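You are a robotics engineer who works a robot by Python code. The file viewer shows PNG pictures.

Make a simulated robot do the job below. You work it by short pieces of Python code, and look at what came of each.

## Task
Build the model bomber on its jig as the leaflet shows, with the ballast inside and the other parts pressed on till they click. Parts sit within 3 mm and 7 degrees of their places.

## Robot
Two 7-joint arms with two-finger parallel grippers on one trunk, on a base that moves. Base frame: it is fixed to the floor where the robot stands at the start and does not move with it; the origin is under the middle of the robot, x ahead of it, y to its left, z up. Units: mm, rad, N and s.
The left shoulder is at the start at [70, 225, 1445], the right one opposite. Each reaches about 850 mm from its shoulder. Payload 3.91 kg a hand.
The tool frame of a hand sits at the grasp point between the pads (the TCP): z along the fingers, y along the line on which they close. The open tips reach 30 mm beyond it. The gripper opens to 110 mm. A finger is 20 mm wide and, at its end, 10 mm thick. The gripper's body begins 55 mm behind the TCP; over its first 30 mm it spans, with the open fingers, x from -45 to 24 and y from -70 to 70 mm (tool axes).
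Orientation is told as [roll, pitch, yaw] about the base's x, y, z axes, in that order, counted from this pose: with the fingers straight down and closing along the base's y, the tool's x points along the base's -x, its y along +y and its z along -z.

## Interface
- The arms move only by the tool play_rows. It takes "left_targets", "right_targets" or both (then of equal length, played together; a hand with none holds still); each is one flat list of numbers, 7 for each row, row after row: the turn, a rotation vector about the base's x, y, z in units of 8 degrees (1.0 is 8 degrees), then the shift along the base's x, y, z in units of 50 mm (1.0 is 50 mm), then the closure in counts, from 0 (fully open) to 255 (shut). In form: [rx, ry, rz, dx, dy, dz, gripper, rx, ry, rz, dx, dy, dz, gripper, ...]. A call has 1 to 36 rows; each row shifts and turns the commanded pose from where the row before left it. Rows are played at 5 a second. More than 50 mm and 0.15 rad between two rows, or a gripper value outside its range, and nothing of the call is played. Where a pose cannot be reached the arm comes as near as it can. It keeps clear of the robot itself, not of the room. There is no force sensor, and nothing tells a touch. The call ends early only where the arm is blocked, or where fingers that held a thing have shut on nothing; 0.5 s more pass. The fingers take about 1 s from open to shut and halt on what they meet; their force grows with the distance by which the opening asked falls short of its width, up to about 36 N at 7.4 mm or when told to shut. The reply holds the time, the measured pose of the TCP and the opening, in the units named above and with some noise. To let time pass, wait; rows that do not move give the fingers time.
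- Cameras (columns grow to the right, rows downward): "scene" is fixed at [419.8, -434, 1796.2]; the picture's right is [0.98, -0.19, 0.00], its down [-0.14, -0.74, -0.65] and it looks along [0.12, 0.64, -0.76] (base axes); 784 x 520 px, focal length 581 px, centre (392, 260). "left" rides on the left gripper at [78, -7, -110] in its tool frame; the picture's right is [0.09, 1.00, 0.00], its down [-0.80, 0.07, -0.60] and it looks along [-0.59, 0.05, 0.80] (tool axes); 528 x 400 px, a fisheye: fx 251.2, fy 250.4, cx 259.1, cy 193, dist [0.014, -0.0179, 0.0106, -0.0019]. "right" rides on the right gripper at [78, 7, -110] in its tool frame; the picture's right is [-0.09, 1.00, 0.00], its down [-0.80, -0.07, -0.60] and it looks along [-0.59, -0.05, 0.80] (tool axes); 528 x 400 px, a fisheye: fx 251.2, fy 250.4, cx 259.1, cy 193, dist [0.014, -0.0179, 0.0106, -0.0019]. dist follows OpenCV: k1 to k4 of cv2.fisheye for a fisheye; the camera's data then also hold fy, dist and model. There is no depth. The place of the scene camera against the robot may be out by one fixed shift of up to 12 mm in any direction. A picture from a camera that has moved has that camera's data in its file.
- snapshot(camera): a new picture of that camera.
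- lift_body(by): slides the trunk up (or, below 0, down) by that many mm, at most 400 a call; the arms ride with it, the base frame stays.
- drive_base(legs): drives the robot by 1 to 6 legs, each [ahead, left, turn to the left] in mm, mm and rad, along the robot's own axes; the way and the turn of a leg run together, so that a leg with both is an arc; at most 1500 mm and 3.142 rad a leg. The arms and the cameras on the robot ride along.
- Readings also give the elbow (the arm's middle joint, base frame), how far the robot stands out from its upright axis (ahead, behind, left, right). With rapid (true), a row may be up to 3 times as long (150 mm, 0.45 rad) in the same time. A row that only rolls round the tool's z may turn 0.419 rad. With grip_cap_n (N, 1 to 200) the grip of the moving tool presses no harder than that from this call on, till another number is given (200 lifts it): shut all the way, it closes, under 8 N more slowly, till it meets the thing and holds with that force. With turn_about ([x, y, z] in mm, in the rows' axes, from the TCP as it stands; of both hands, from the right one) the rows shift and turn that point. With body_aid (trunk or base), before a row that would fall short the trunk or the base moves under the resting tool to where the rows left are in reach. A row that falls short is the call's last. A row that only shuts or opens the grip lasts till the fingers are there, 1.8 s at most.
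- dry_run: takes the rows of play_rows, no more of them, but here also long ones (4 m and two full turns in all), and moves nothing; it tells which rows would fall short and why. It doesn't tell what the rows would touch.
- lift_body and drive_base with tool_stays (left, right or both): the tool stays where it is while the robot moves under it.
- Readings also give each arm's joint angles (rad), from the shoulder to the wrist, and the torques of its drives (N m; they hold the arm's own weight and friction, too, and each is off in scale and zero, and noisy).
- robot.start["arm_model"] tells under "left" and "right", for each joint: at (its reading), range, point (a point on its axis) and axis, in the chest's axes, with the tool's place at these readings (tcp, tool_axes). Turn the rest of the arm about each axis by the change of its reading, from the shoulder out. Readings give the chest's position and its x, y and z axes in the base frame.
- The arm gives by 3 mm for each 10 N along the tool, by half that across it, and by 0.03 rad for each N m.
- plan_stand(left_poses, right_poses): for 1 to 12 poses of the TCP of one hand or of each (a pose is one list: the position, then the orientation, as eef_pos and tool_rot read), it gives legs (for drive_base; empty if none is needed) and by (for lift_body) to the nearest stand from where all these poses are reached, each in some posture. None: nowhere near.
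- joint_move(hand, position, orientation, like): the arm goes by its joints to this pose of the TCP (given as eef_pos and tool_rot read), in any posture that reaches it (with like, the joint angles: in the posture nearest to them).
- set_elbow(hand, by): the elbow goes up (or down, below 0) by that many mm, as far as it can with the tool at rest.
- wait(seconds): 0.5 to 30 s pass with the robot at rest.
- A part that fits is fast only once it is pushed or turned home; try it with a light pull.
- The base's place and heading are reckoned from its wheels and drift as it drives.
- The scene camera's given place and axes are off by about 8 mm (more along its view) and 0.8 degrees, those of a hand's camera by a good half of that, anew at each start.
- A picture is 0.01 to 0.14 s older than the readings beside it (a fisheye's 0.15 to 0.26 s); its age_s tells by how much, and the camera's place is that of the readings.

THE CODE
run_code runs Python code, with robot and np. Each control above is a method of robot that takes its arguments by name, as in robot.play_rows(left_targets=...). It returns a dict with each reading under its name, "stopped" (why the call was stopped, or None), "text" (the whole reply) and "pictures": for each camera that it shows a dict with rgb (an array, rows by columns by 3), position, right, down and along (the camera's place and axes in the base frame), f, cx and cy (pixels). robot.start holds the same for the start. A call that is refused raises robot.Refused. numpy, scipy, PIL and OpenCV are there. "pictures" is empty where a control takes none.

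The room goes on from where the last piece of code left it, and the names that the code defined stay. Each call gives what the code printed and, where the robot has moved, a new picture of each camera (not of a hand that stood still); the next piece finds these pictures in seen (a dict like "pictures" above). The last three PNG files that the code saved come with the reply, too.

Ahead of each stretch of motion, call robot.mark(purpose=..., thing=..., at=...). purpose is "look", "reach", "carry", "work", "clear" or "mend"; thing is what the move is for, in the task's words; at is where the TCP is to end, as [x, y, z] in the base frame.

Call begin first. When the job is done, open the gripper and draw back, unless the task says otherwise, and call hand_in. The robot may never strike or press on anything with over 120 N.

Request:
begin()

```text
The code runs in /workdir/runs/start0.
time: 0.0
left_eef_pos: [463.2, 249.6, 957.9]
left_tool_rot: [0.001, 0.002, 0.001]
left_gripper_width: 109.8
left_joint angles: [0.037, 0.0, 0.072, 1.597, -0.045, -1.632, -0.028]
left_joint torques: [8.72, 0.32, -0.42, 9.07, -0.02, -0.06, -0.14]
left_elbow: [101.3, 225.1, 1144.8]
right_eef_pos: [419.1, -145.7, 987.4]
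right_tool_rot: [-0.001, 0.002, -0.001]
right_gripper_width: 110.0
right_joint angles: [-0.08, 0.005, -0.202, 1.798, -0.08, -1.716, 0.281]
right_joint torques: [5.69, -1.72, 0.86, 10.25, 0.12, -0.05, 0.02]
right_elbow: [64.5, -222.3, 1143.9]
trunk travel left (down, up): [-940.0, 0.0]
robot x, y, heading: [-1.4, 0.3, -0.004]
stands out: [509.0, 265.0, 319.0, 280.0]
chest position: [3.9, 1.6, 1445.9]
chest axes: [[1.0, 0.0, -0.0029], [0.0, 1.0, -0.0003], [0.0029, 0.0003, 1.0]]
at 0 s; pictures: scene, right, left
```

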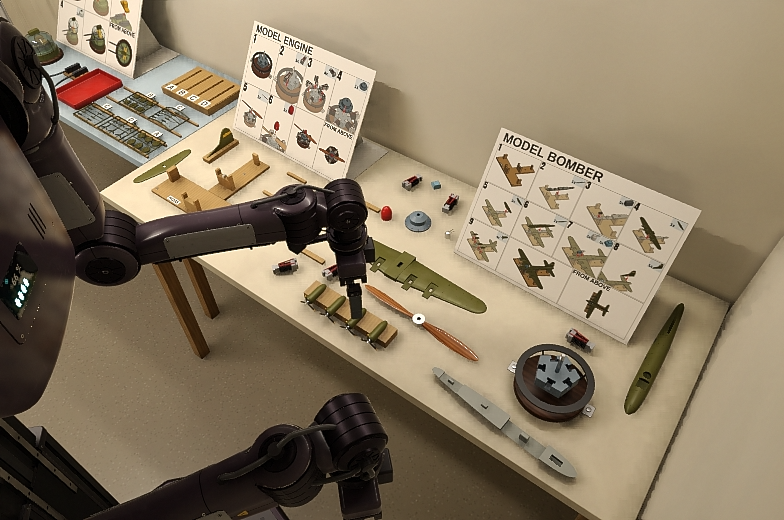

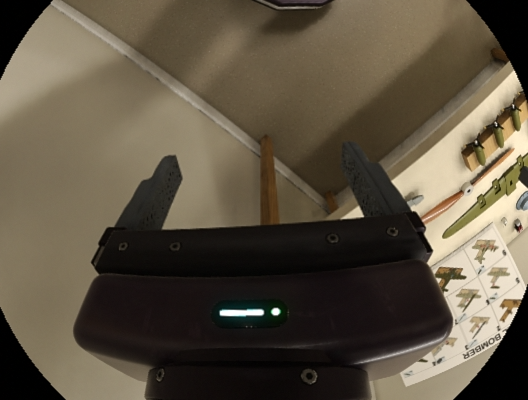

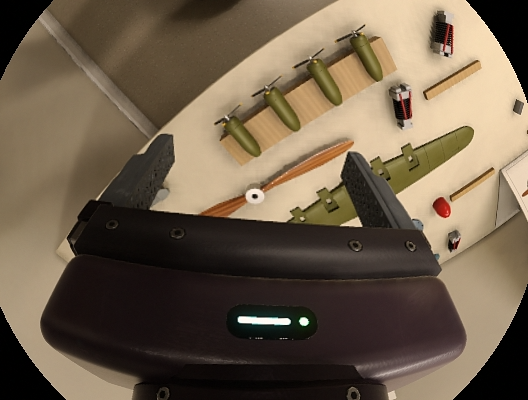

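```python
from PIL import Image
import cv2, os
print(robot.start.keys())
P=robot.start['pictures']
for k,v in P.items():
    print(k,{a:(b if a!='rgb' else b.shape) for a,b in v.items()})
def crop(p,box,s,name):
    im=Image.fromarray(p['rgb'] if isinstance(p,dict) else p).crop(box)
    im=im.resize((int(im.width*s),int(im.height*s)),Image.LANCZOS); im.save(name)
crop(P['scene'],(440,110,720,360),5,'a.png')
crop(P['scene'],(100,100,400,300),4.5,'b.png')
crop(P['scene'],(260,220,720,500),3,'c.png')
print(robot.start['arm_model'])
print([m for m in dir(robot) if not m.startswith('_')])
```

```text
dict_keys(['stopped', 'text', 'time', 'left_eef_pos', 'left_tool_rot', 'left_gripper_width', 'left_joint angles', 'left_joint torques', 'left_elbow', 'right_eef_pos', 'right_tool_rot', 'right_gripper_width', 'right_joint angles', 'right_joint torques', 'right_elbow', 'trunk travel left (down, up)', 'robot x, y, heading', 'stands out', 'chest position', 'chest axes', 'pictures', 'arm_model'])
scene {'position': array([ 419.8, -434. , 1796.2]), 'right': array([ 0.9825, -0.1865,  0.    ]), 'down': array([-0.1411, -0.7432, -0.6541]), 'along': array([ 0.122 ,  0.6426, -0.7564]), 'f': 580.7, 'cx': 392.0, 'cy': 260.0, 'age_s': 0.112, 'rgb': (520, 784, 3)}
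right {'position': array([ 342.1, -139.2, 1095.2]), 'right': array([ 0.0888,  0.996 , -0.0017]), 'down': array([ 0.8005, -0.0703,  0.5952]), 'along': array([ 0.5927, -0.0542, -0.8036]), 'f': 251.2, 'cx': 259.1, 'cy': 193.0, 'fy': 250.4, 'dist': array([ 0.014 , -0.0179,  0.0106, -0.0019]), 'model': 'fisheye', 'age_s': 0.233, 'rgb': (400, 528, 3)}
left {'position': array([ 386.7,  242.7, 1067.3]), 'right': array([-0.0889,  0.996 ,  0.0012]), 'down': array([0.8012, 0.0708, 0.5943]), 'along': array([ 0.5918,  0.0538, -0.8043]), 'f': 251.2, 'cx': 259.1, 'cy': 193.0, 'fy': 250.4, 'dist': array([ 0.014 , -0.0179,  0.0106, -0.0019]), 'model': 'fisheye', 'age_s': 0.171, 'rgb': (400, 528, 3)}
{'left': {'at': [0.037, -0.00017, 0.07243, 1.5961, -0.04485, -1.63118, -0.0274], 'range': [[-1.15192, 2.96706], [-0.40143, 2.56563], [-2.56563, 2.56563], [0.03491, 2.51327], [-1.46608, 1.46608], [-2.00713, 2.00713], [-3.00197, 3.00197]], 'point': [[65.9, 154.6, 0.4], [65.9, 224.6, 0.4], [69.4, 224.6, -89.5], [97.7, 226.1, -298.5], [382.7, 246.7, -299.9], [457.5, 248.8, -295.1], [457.8, 248.8, -350.1]], 'axis': [[0.0, -1.0, -0.0003], [0.9992, 0.0, 0.0398], [-0.0398, -0.0002, 0.9992], [0.0722, -0.9974, 0.0027], [-0.065, -0.002, 0.9979], [0.0275, -0.9996, -0.0002], [-0.0048, -0.0003, 1.0]], 'slides': [False, False, False, False, False, False, False], 'tcp': [458.4, 248.8, -485.1], 'tool_axes': [[-1.0, -0.0001, -0.0048], [-0.0001, 1.0, 0.0003], [0.0048, 0.0003, -1.0]]}, 'right': {'at': [-0.08011, 0.00471, -0.20176, 1.79699, -0.08063, -1.71618, 0.28117], 'range': [[-1.15192, 2.96706], [-0.40143, 2.56563], [-2.56563, 2.56563], [0.03491, 2.51327], [-1.46608, 1.46608], [-2.00713, 2.00713], [-3.00197, 3.00197]], 'point': [[65.9, -155.4, 0.3], [65.9, -225.4, 0.3], [58.9, -225.8, -89.4], [62.2, -222.8,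 -300.3], [341.3, -166.0, -277.6], [412.6, -145.4, -266.4], [412.8, -145.4, -321.4]], 'axis': [[0.0, -1.0, -0.0003], [-0.997, 0.0, 0.0771], [-0.0771, -0.0045, -0.997], [0.2001, -0.9797, -0.0111], [0.1439, 0.0406, -0.9888], [0.2775, -0.9607, 0.001], [0.0047, 0.0004, -1.0]], 'slides': [False, False, False, False, False, False, False], 'tcp': [413.5, -145.4, -456.4], 'tool_axes': [[-1.0, 0.0, -0.0047], [0.0, 1.0, 0.0004], [0.0047, 0.0004, -1.0]]}}
['Refused', 'start']
at 0 s; pictures: a.png, b.png, c.png
```

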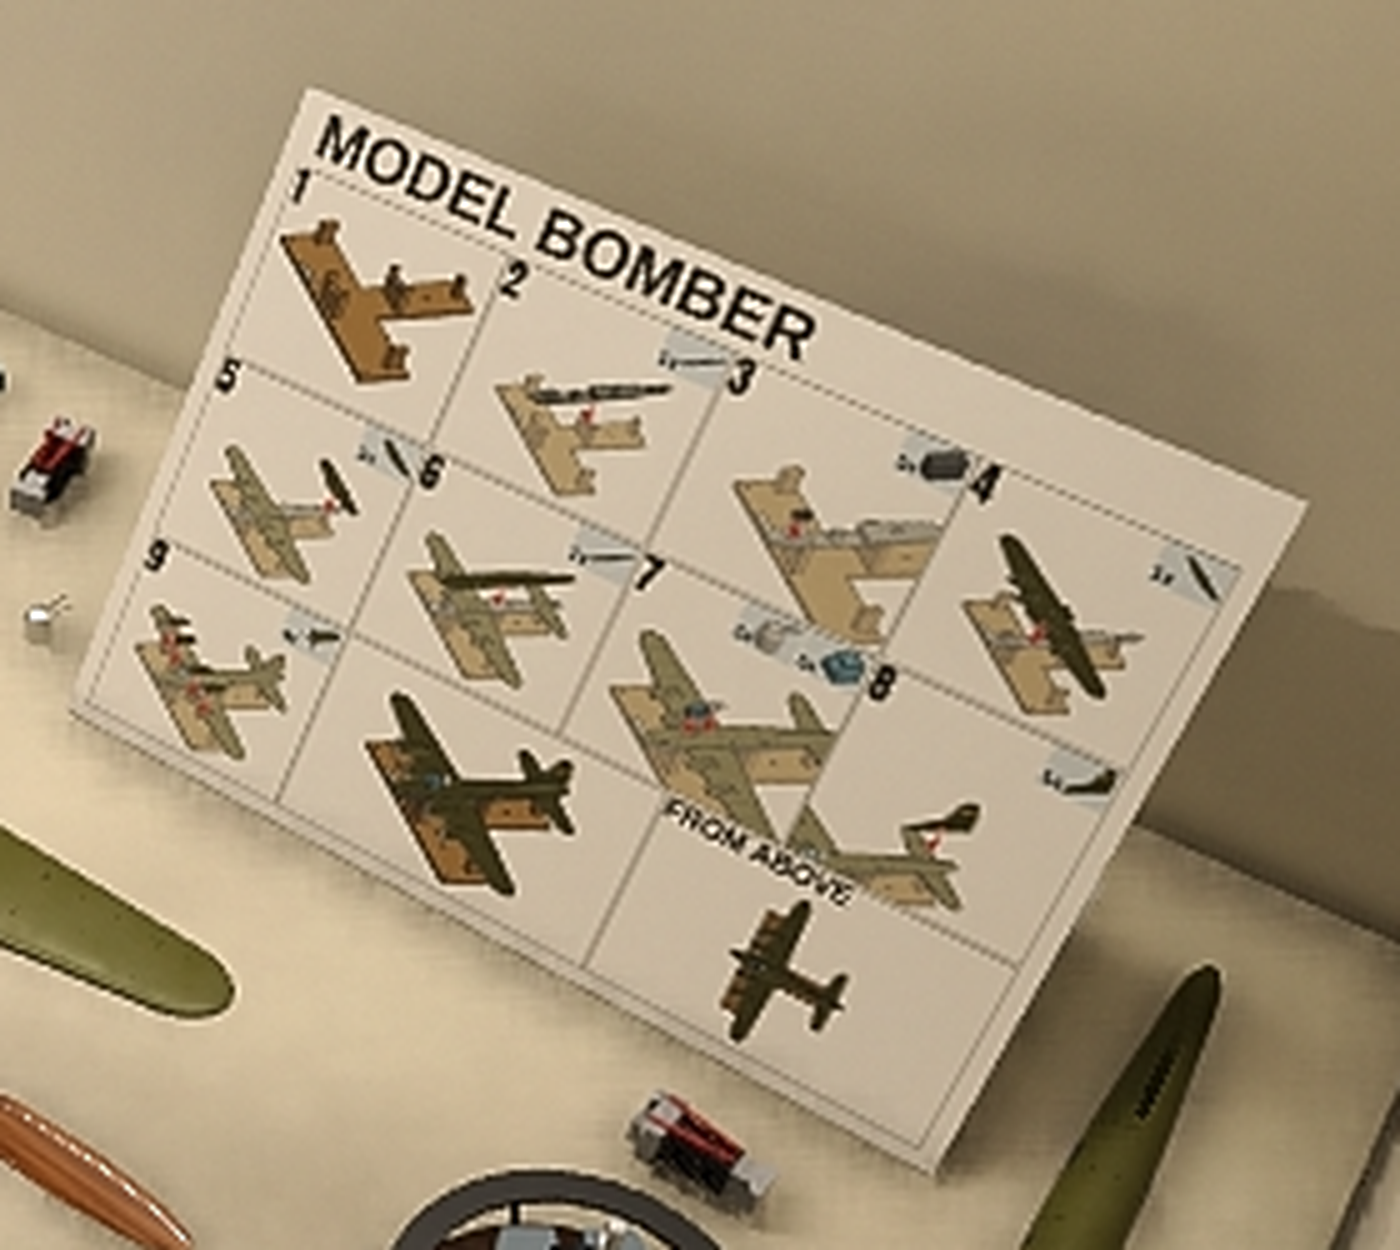

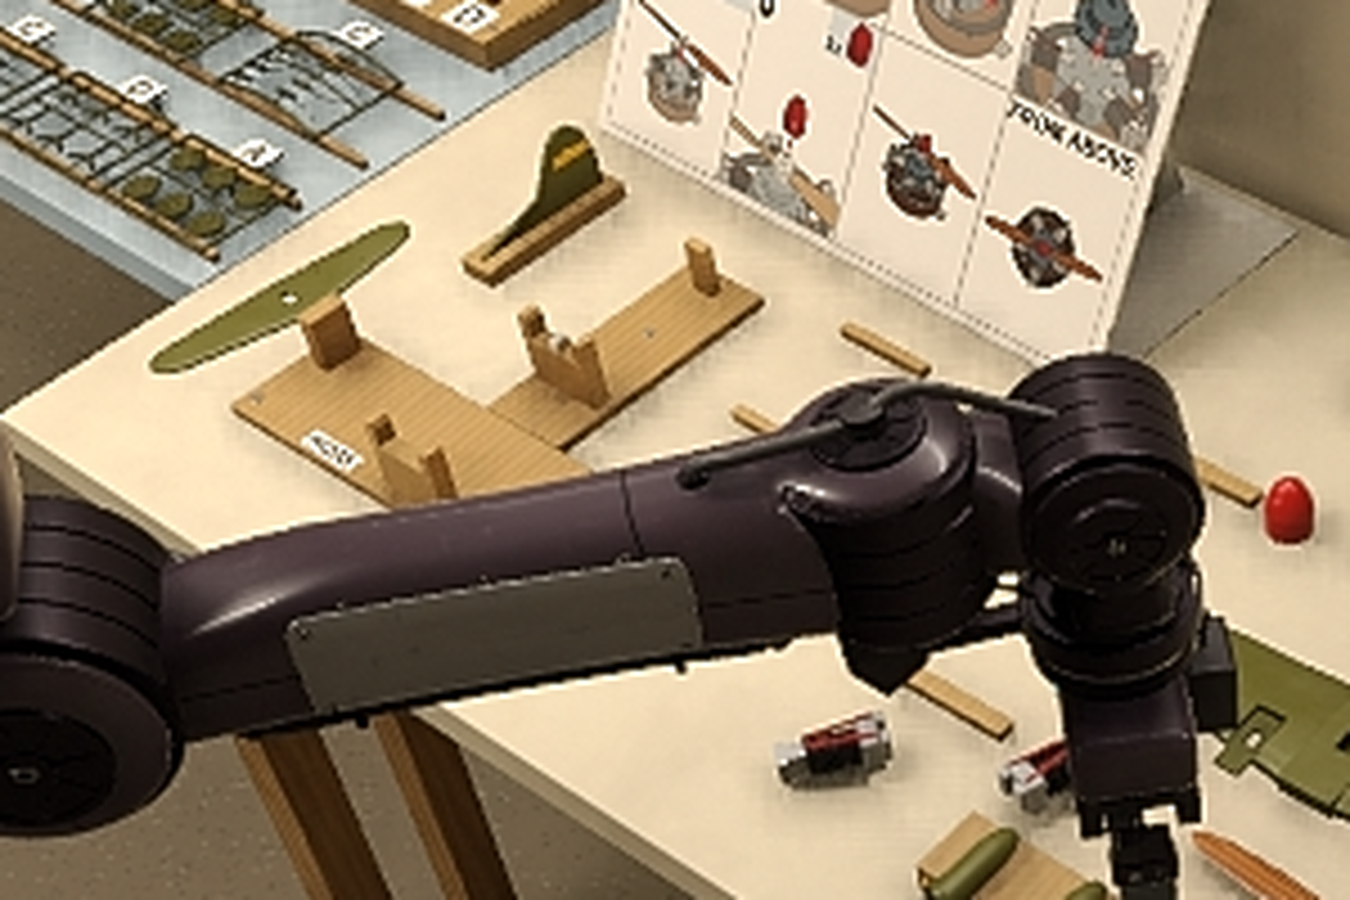

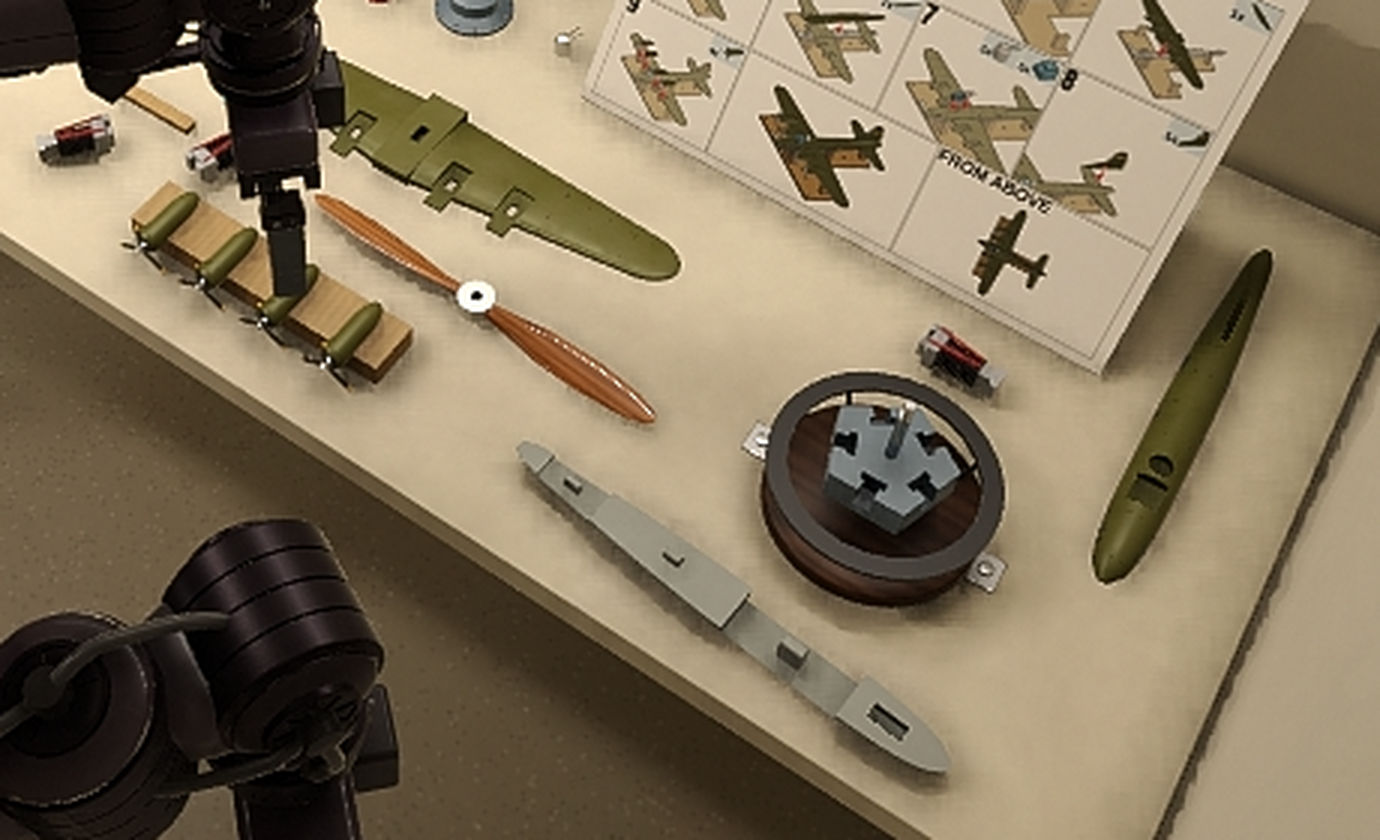

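```python
import time
def ray(p,u,v):
    if p.get('model')=='fisheye':
        K=np.array([[p['f'],0,p['cx']],[0,p['fy'],p['cy']],[0,0,1.]])
        x=(u-p['cx'])/p['f']; y=(v-p['cy'])/p['fy']; td=np.hypot(x,y); k=p['dist']; t=td
        for _ in range(20):
            t-= (t*(1+k[0]*t**2+k[1]*t**4+k[2]*t**6+k[3]*t**8)-td)/(1+3*k[0]*t**2+5*k[1]*t**4+7*k[2]*t**6+9*k[3]*t**8)
        s=np.sin(t)/max(td,1e-9); d=np.array([x*s,y*s,np.cos(t)])
    else:
        d=np.array([(u-p['cx'])/p['f'],(v-p['cy'])/p['f'],1.]); d/=np.linalg.norm(d)
    R=np.array([p['right'],p['down'],p['along']]).T
    return np.array(p['position'],float),R@d
def proj(p,X):
    X=np.asarray(X,float); R=np.array([p['right'],p['down'],p['along']])
    c=(X-p['position'])@R.T
    if p.get('model')=='fisheye':
        r=np.hypot(c[...,0],c[...,1]); t=np.arctan2(r,c[...,2]); k=p['dist']
        td=t*(1+k[0]*t**2+k[1]*t**4+k[2]*t**6+k[3]*t**8); s=td/np.maximum(r,1e-9)
        return np.stack([p['cx']+p['f']*c[...,0]*s,p['cy']+p['fy']*c[...,1]*s],-1)
    return np.stack([p['cx']+p['f']*c[...,0]/c[...,2],p['cy']+p['f']*c[...,1]/c[...,2]],-1)
def onz(p,u,v,z):
    o,d=ray(p,u,v); return o+d*(z-o[2])/d[2]
def tri(*obs):
    A=np.zeros((3,3));b=np.zeros(3);rs=[]
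    for p,u,v in obs:
        o,d=ray(p,u,v);M=np.eye(3)-np.outer(d,d);A+=M;b+=M@o;rs.append((o,M))
    X=np.linalg.solve(A,b); return X,[round(float(np.linalg.norm(M@(X-o))),1) for o,M in rs]
def snap(cam,n=1):
    ps=[robot.snapshot(camera=cam)['pictures'][cam] for _ in range(n)]
    p=dict(ps[-1]); p['rgb']=np.mean([q['rgb'].astype(float) for q in ps],0).round().astype(np.uint8)
    for k in('position','right','down','along'): p[k]=np.mean([q[k] for q in ps],0)
    return p
np.set_printoptions(precision=3,suppress=True,linewidth=150)
t=time.time()
r=robot.snapshot(camera='scene'); print(r['text'],time.time()-t)
S0=snap('scene',6);L0=snap('left',4);R0=snap('right',4)
print(time.time()-t)
crop(L0,(150,0,528,270),3.7,'a.png')
crop(R0,(328,30,528,400),3.5,'b.png')
crop(S0,(0,0,784,520),2,'c.png')
```

```text
taken 0.9371242523193359
7.954730987548828
at 0 s; pictures: a.png, b.png, c.png
```

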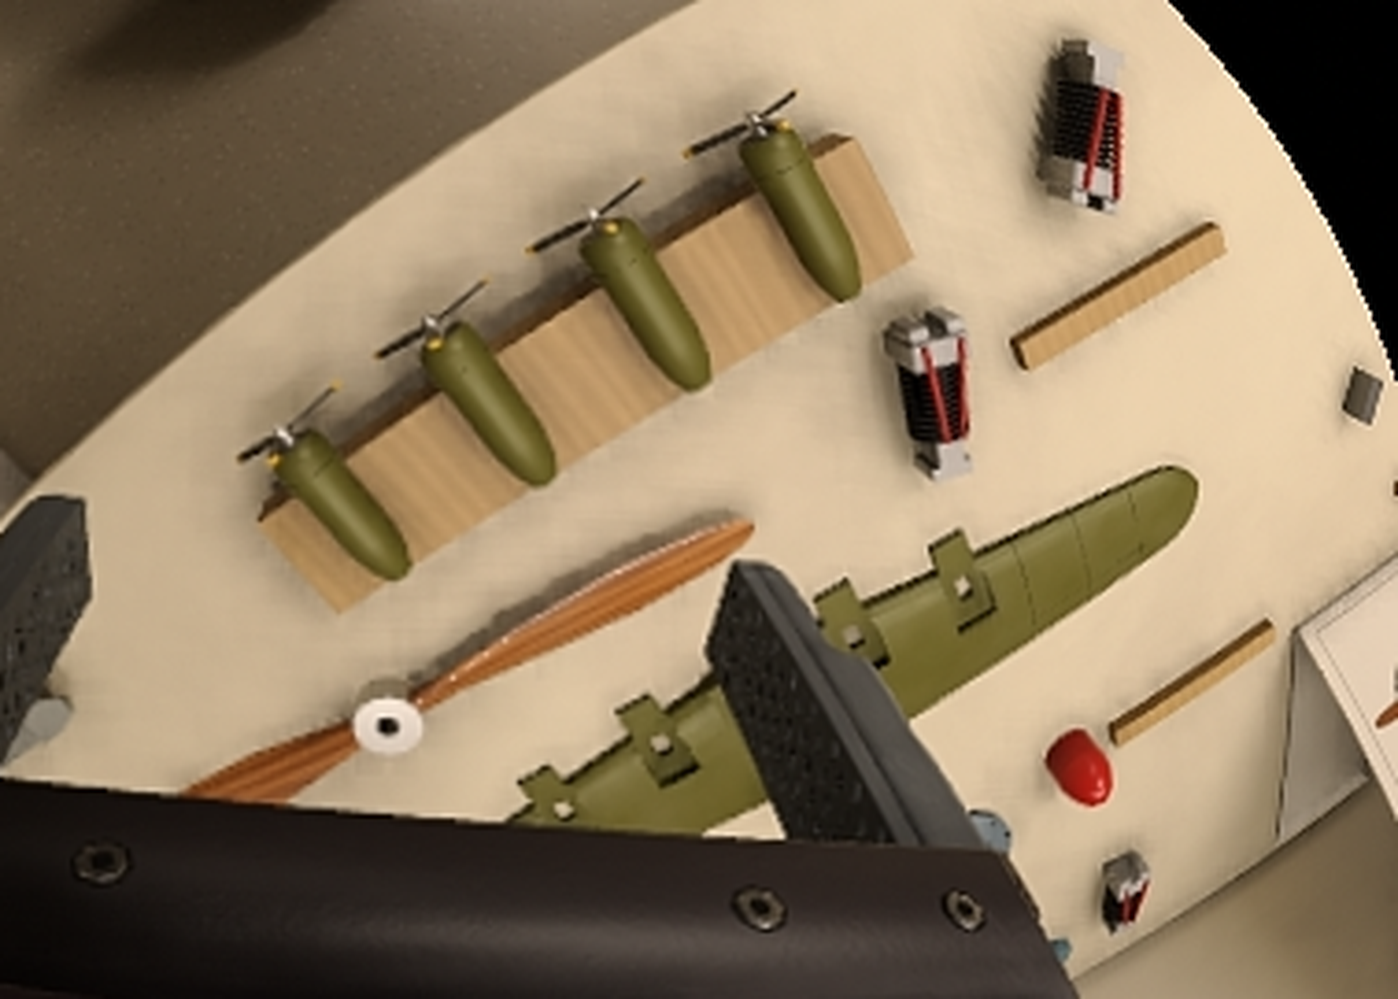

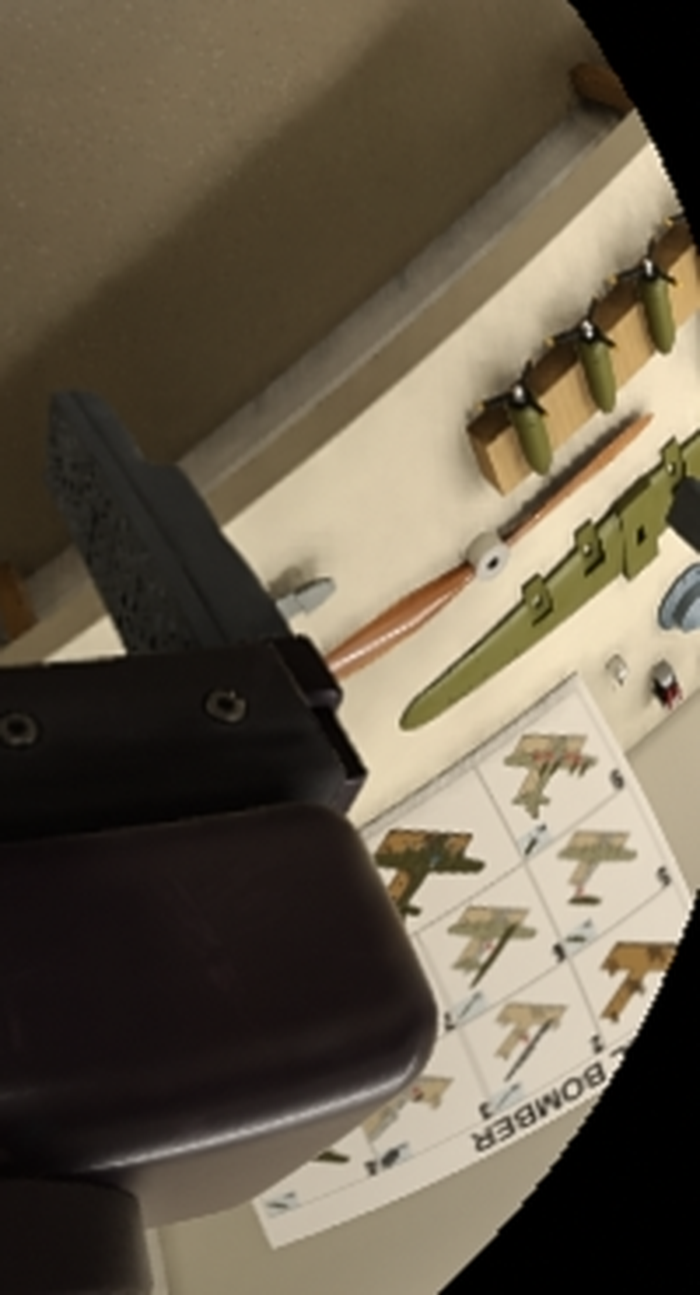

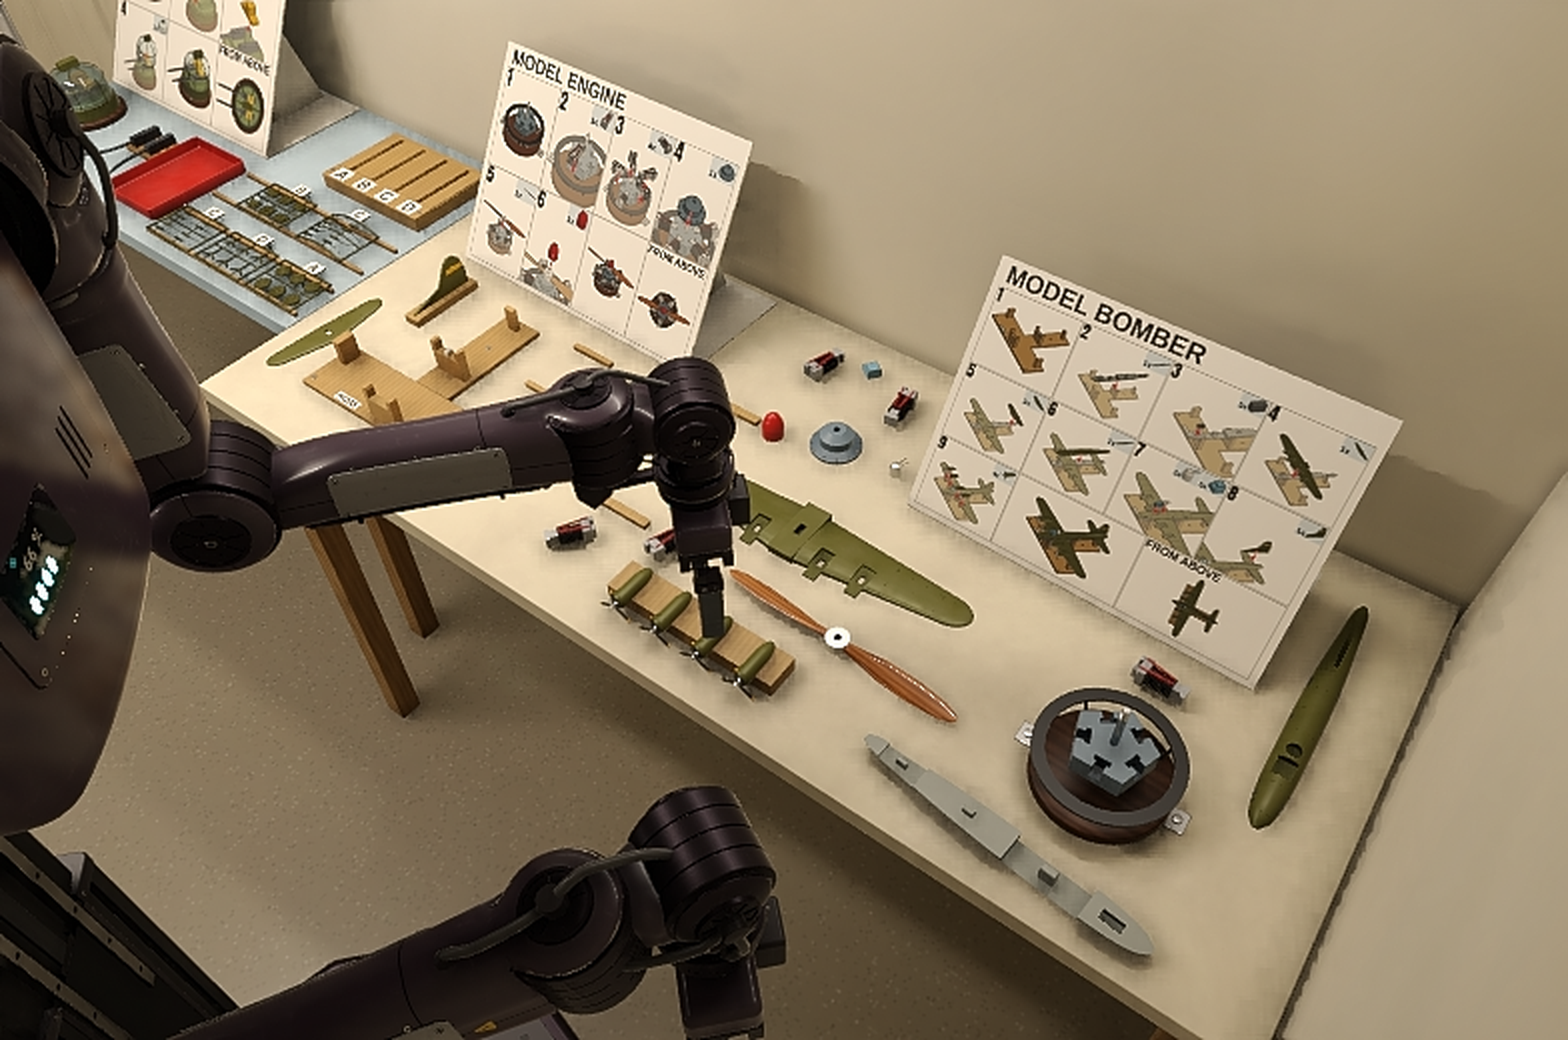

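```python
def cp(box,s,u,v): # crop pixel -> picture pixel
    return (box[0]+(u+.5)/s-.5, box[1]+(v+.5)/s-.5)
la=lambda u,v:(L0,)+cp((150,0),3.7,u,v)
rb=lambda u,v:(R0,)+cp((328,30),3.5,u,v)
sc=lambda u,v:(S0,)+cp((0,0),2,u,v)
s3=lambda u,v:(S0,)+cp((260,220),3,u,v)
print('prop hub',tri(la(387,725),s3(476,296)),tri(la(387,725),rb(493,562)),tri(s3(476,296),rb(493,562)))
print('wing hole',tri(la(562,808),s3(512,211)),tri(la(660,743),s3(451,185)))
print('prop tip',tri(la(753,525),s3(317,198),rb(652,415)))
print('block corner',tri(la(340,613),s3(412,328),rb(503,492)))
print('wingtip',tri(s3(679,268),rb(403,725)))
print('turret',tri(s3(563,43),rb(617,670)))
print('stick',tri(la(1026,368),s3(195,123)))
```

```text
prop hub (array([606.803, 256.689, 778.408]), [2.2, 2.2]) (array([599.84 , 255.114, 785.2  ]), [0.4, 0.4]) (array([606.751, 260.711, 778.798]), [2.6, 2.6])
wing hole (array([653.406, 336.742, 766.354]), [0.6, 0.6]) (array([614.506, 372.02 , 764.445]), [0.2, 0.2])
prop tip (array([509.432, 378.199, 771.991]), [2.9, 5.3, 3.2])
block corner (array([553.571, 236.04 , 785.93 ]), [2.3, 4.0, 3.0])
wingtip (array([762.78 , 270.935, 759.02 ]), [2.4, 2.4])
turret (array([729.768, 489.347, 777.274]), [1.4, 1.4])
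stick (array([431.993, 516.44 , 715.352]), [2.7, 2.7])
at 0 s; pictures: none, as the robot has not moved
```

```python
from PIL import ImageDraw
def ortho(p,c,ang,w,h,z,s=1.0,grid=100,name=None,lab=True):
    # picture right = direction ang in base frame, up = ang+90deg ; c centre; w,h in mm ; s px per mm
    e1=np.array([np.cos(ang),np.sin(ang)]);e2=np.array([-np.sin(ang),np.cos(ang)])
    W,H=int(w*s),int(h*s)
    a=(np.arange(W)-W/2)/s; b=-(np.arange(H)-H/2)/s
    A,B=np.meshgrid(a,b)
    X=np.stack([c[0]+A*e1[0]+B*e2[0],c[1]+A*e1[1]+B*e2[1],np.full_like(A,z)],-1)
    uv=proj(p,X).astype(np.float32)
    im=Image.fromarray(cv2.remap(p['rgb'],uv[...,0],uv[...,1],cv2.INTER_CUBIC))
    if grid:
        d=ImageDraw.Draw(im,'RGBA')
        for g in np.arange(-(w/2//grid)*grid,w/2+1e-6,grid):
            d.line([(W/2+g*s,0),(W/2+g*s,H)],fill=(0,0,255,50 if g else 110)); d.text((W/2+g*s+2,2),'%g'%g,fill=(255,0,0,255))
        for g in np.arange(-(h/2//grid)*grid,h/2+1e-6,grid):
            d.line([(0,H/2-g*s),(W,H/2-g*s)],fill=(0,0,255,50 if g else 110)); d.text((2,H/2-g*s+2),'%g'%g,fill=(255,0,0,255))
    if name: im.save(name)
    return im
ortho(S0,(500,500),0,1800,1800,760,0.8,100,'a.png')
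for n,(u,v) in dict(FL=(203,386),FR=(1200,1038),BR=(1462,606),R2=(1276,1035),BL=(775,299)).items():
    print(n,onz(*sc(u,v),760))
```

```text
FL [-118.489  817.459  760.   ]
FR [ 825.858 -192.001  760.   ]
BR [1301.705  183.033  760.   ]
R2 [ 890.555 -201.797  760.   ]
BL [650.898 855.185 760.   ]
at 0 s; pictures: a.png
```

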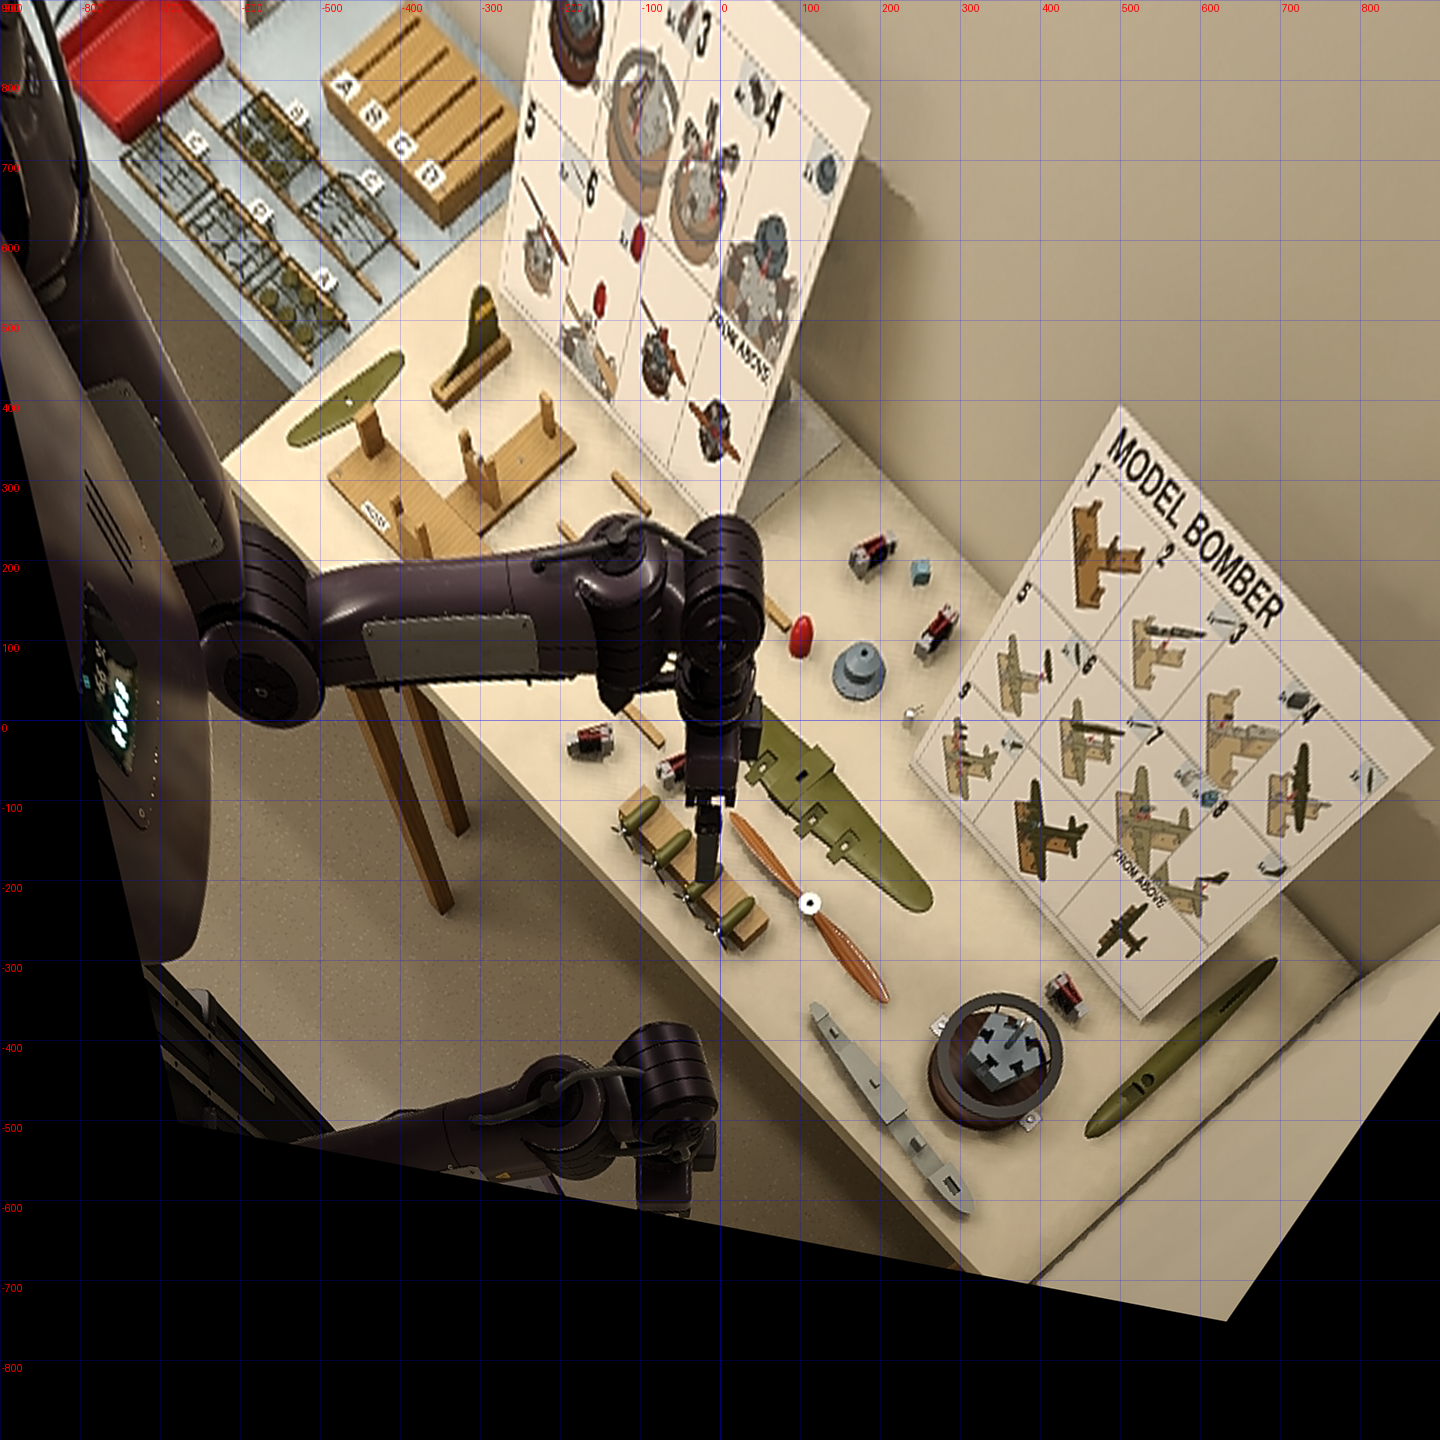

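```python
TH=np.radians(43.1)
RT=np.array([[np.cos(TH),-np.sin(TH),0],[np.sin(TH),np.cos(TH),0],[0,0,1]])
def T(X): return np.asarray(X,float)@RT   # base->table (a,l,z)
def B(X): return np.asarray(X,float)@RT.T
ortho(S0,B([700,0,0]),TH-np.pi/2,1600,900,760,0.95,100,'a.png')
src=np.float32([cp((440,110),5,*q) for q in [(308,89),(1308,502),(935,1174),(68,711)]])
M=cv2.getPerspectiveTransform(src,np.float32([[0,0],[1500,0],[1500,1100],[0,1100]]))
Image.fromarray(cv2.warpPerspective(S0['rgb'],M,(1500,1100),flags=cv2.INTER_LANCZOS4)).save('b.png')
```

```text
at 0 s; pictures: a.png, b.png
```

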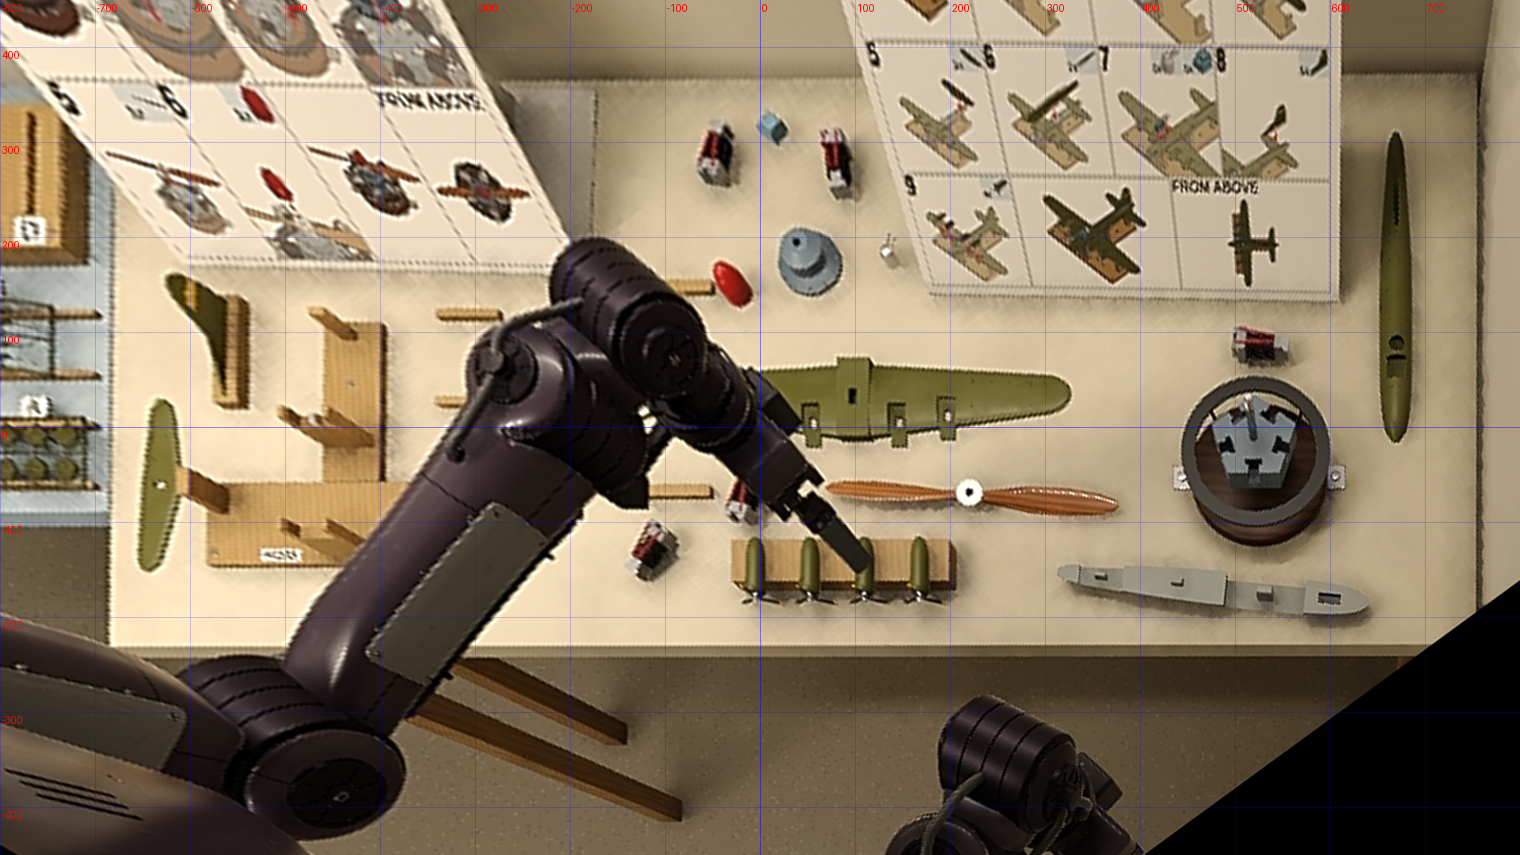

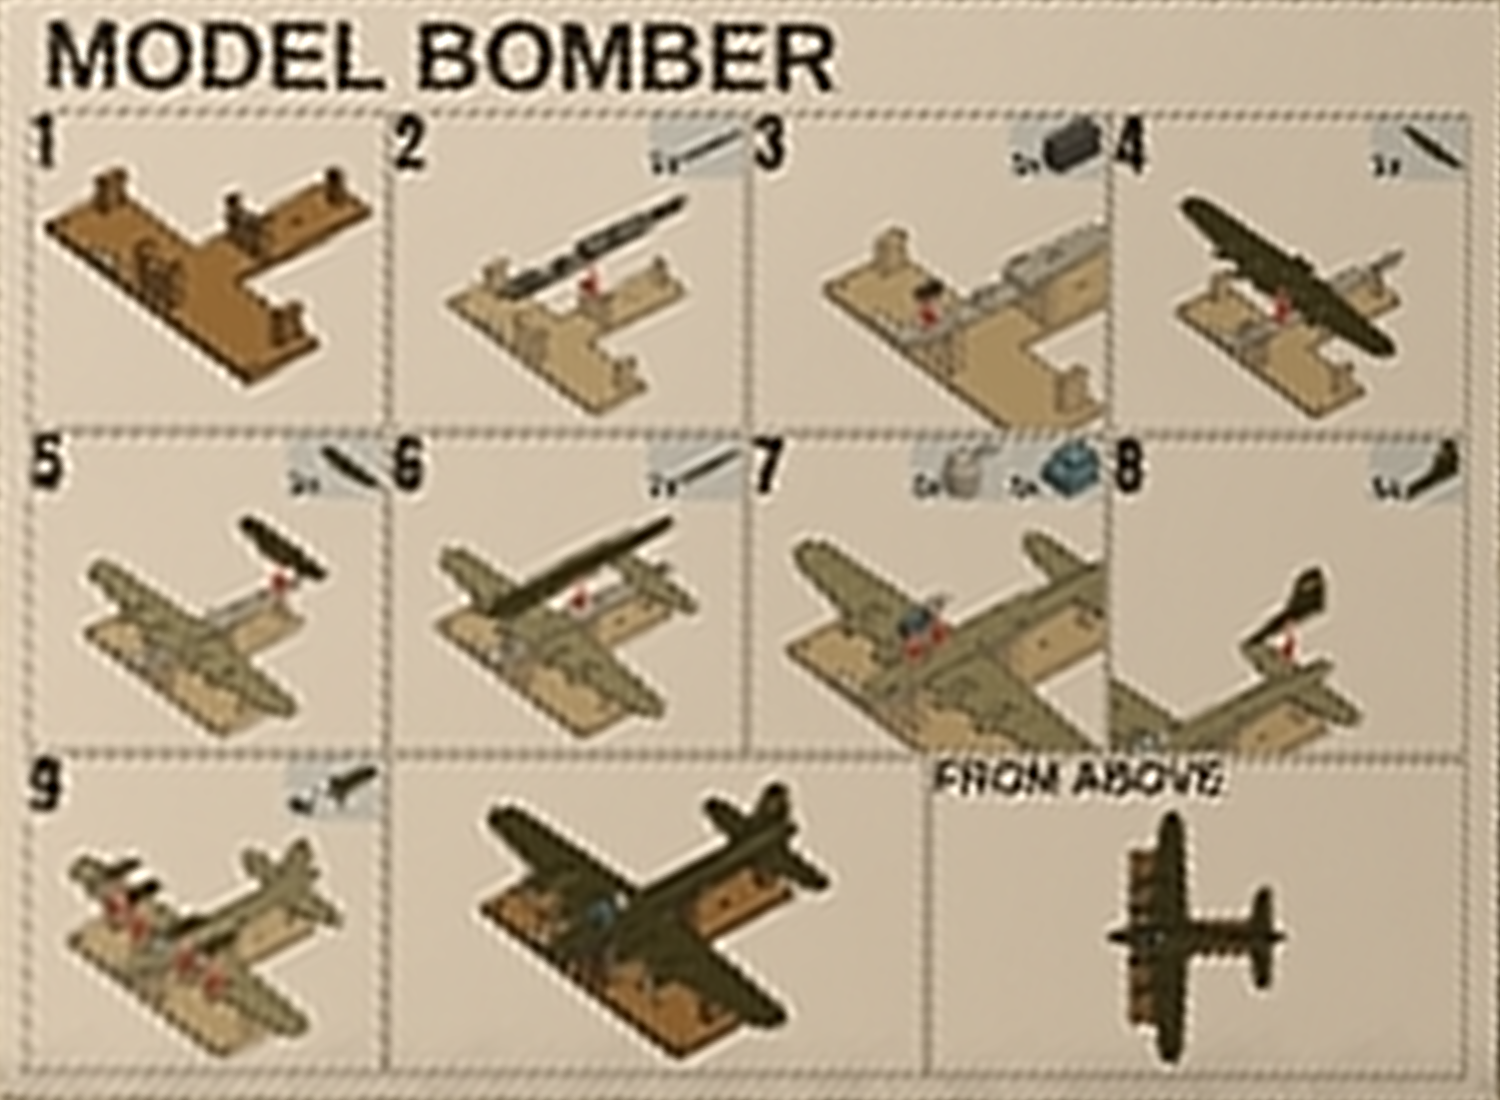

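```python
crop(S0,(125,120,285,220),9,'a.png')
crop(S0,(420,355,590,490),8,'b.png')
print('ballast',T(onz(*la(1362,395),767)))
for i in range(3):
    r=robot.snapshot(camera='left');p=r['pictures']['left'];print(p['position'],p['along'],p['right'],list(r.keys()))
from scipy.spatial.transform import Rotation as Rot
from scipy.optimize import least_squares
RD=np.diag([-1.,1,-1])
def Rtool(rpy): return Rot.from_euler('xyz',rpy).as_matrix()@RD
for h in('left','right'):
    R=Rtool(robot.start[h+'_tool_rot']);p=P[h]
    print(h,R.T@(p['position']-robot.start[h+'_eef_pos']),R.T@p['right'],R.T@p['down'],R.T@p['along'])
# base front seen in right cam
crop(R0,(0,0,528,400),2,'c.png')
```

```text
ballast [755.644 258.269 767.   ]
[ 386.7  242.7 1067.3] [ 0.592  0.054 -0.804] [-0.089  0.996  0.001] ['stopped', 'text', 'taken', 'pictures']
[ 386.7  242.7 1067.3] [ 0.592  0.054 -0.804] [-0.089  0.996  0.001] ['stopped', 'text', 'taken', 'pictures']
[ 386.7  242.7 1067.3] [ 0.592  0.054 -0.804] [-0.089  0.996  0.001] ['stopped', 'text', 'taken', 'pictures']
left [  76.726   -6.714 -109.254] [ 0.088  0.996 -0.   ] [-0.8    0.071 -0.596] [-0.593  0.052  0.803]
right [  77.222    6.315 -107.652] [-0.088  0.996  0.001] [-0.799 -0.07  -0.597] [-0.594 -0.053  0.802]
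at 0 s; pictures: a.png, b.png, c.png
```

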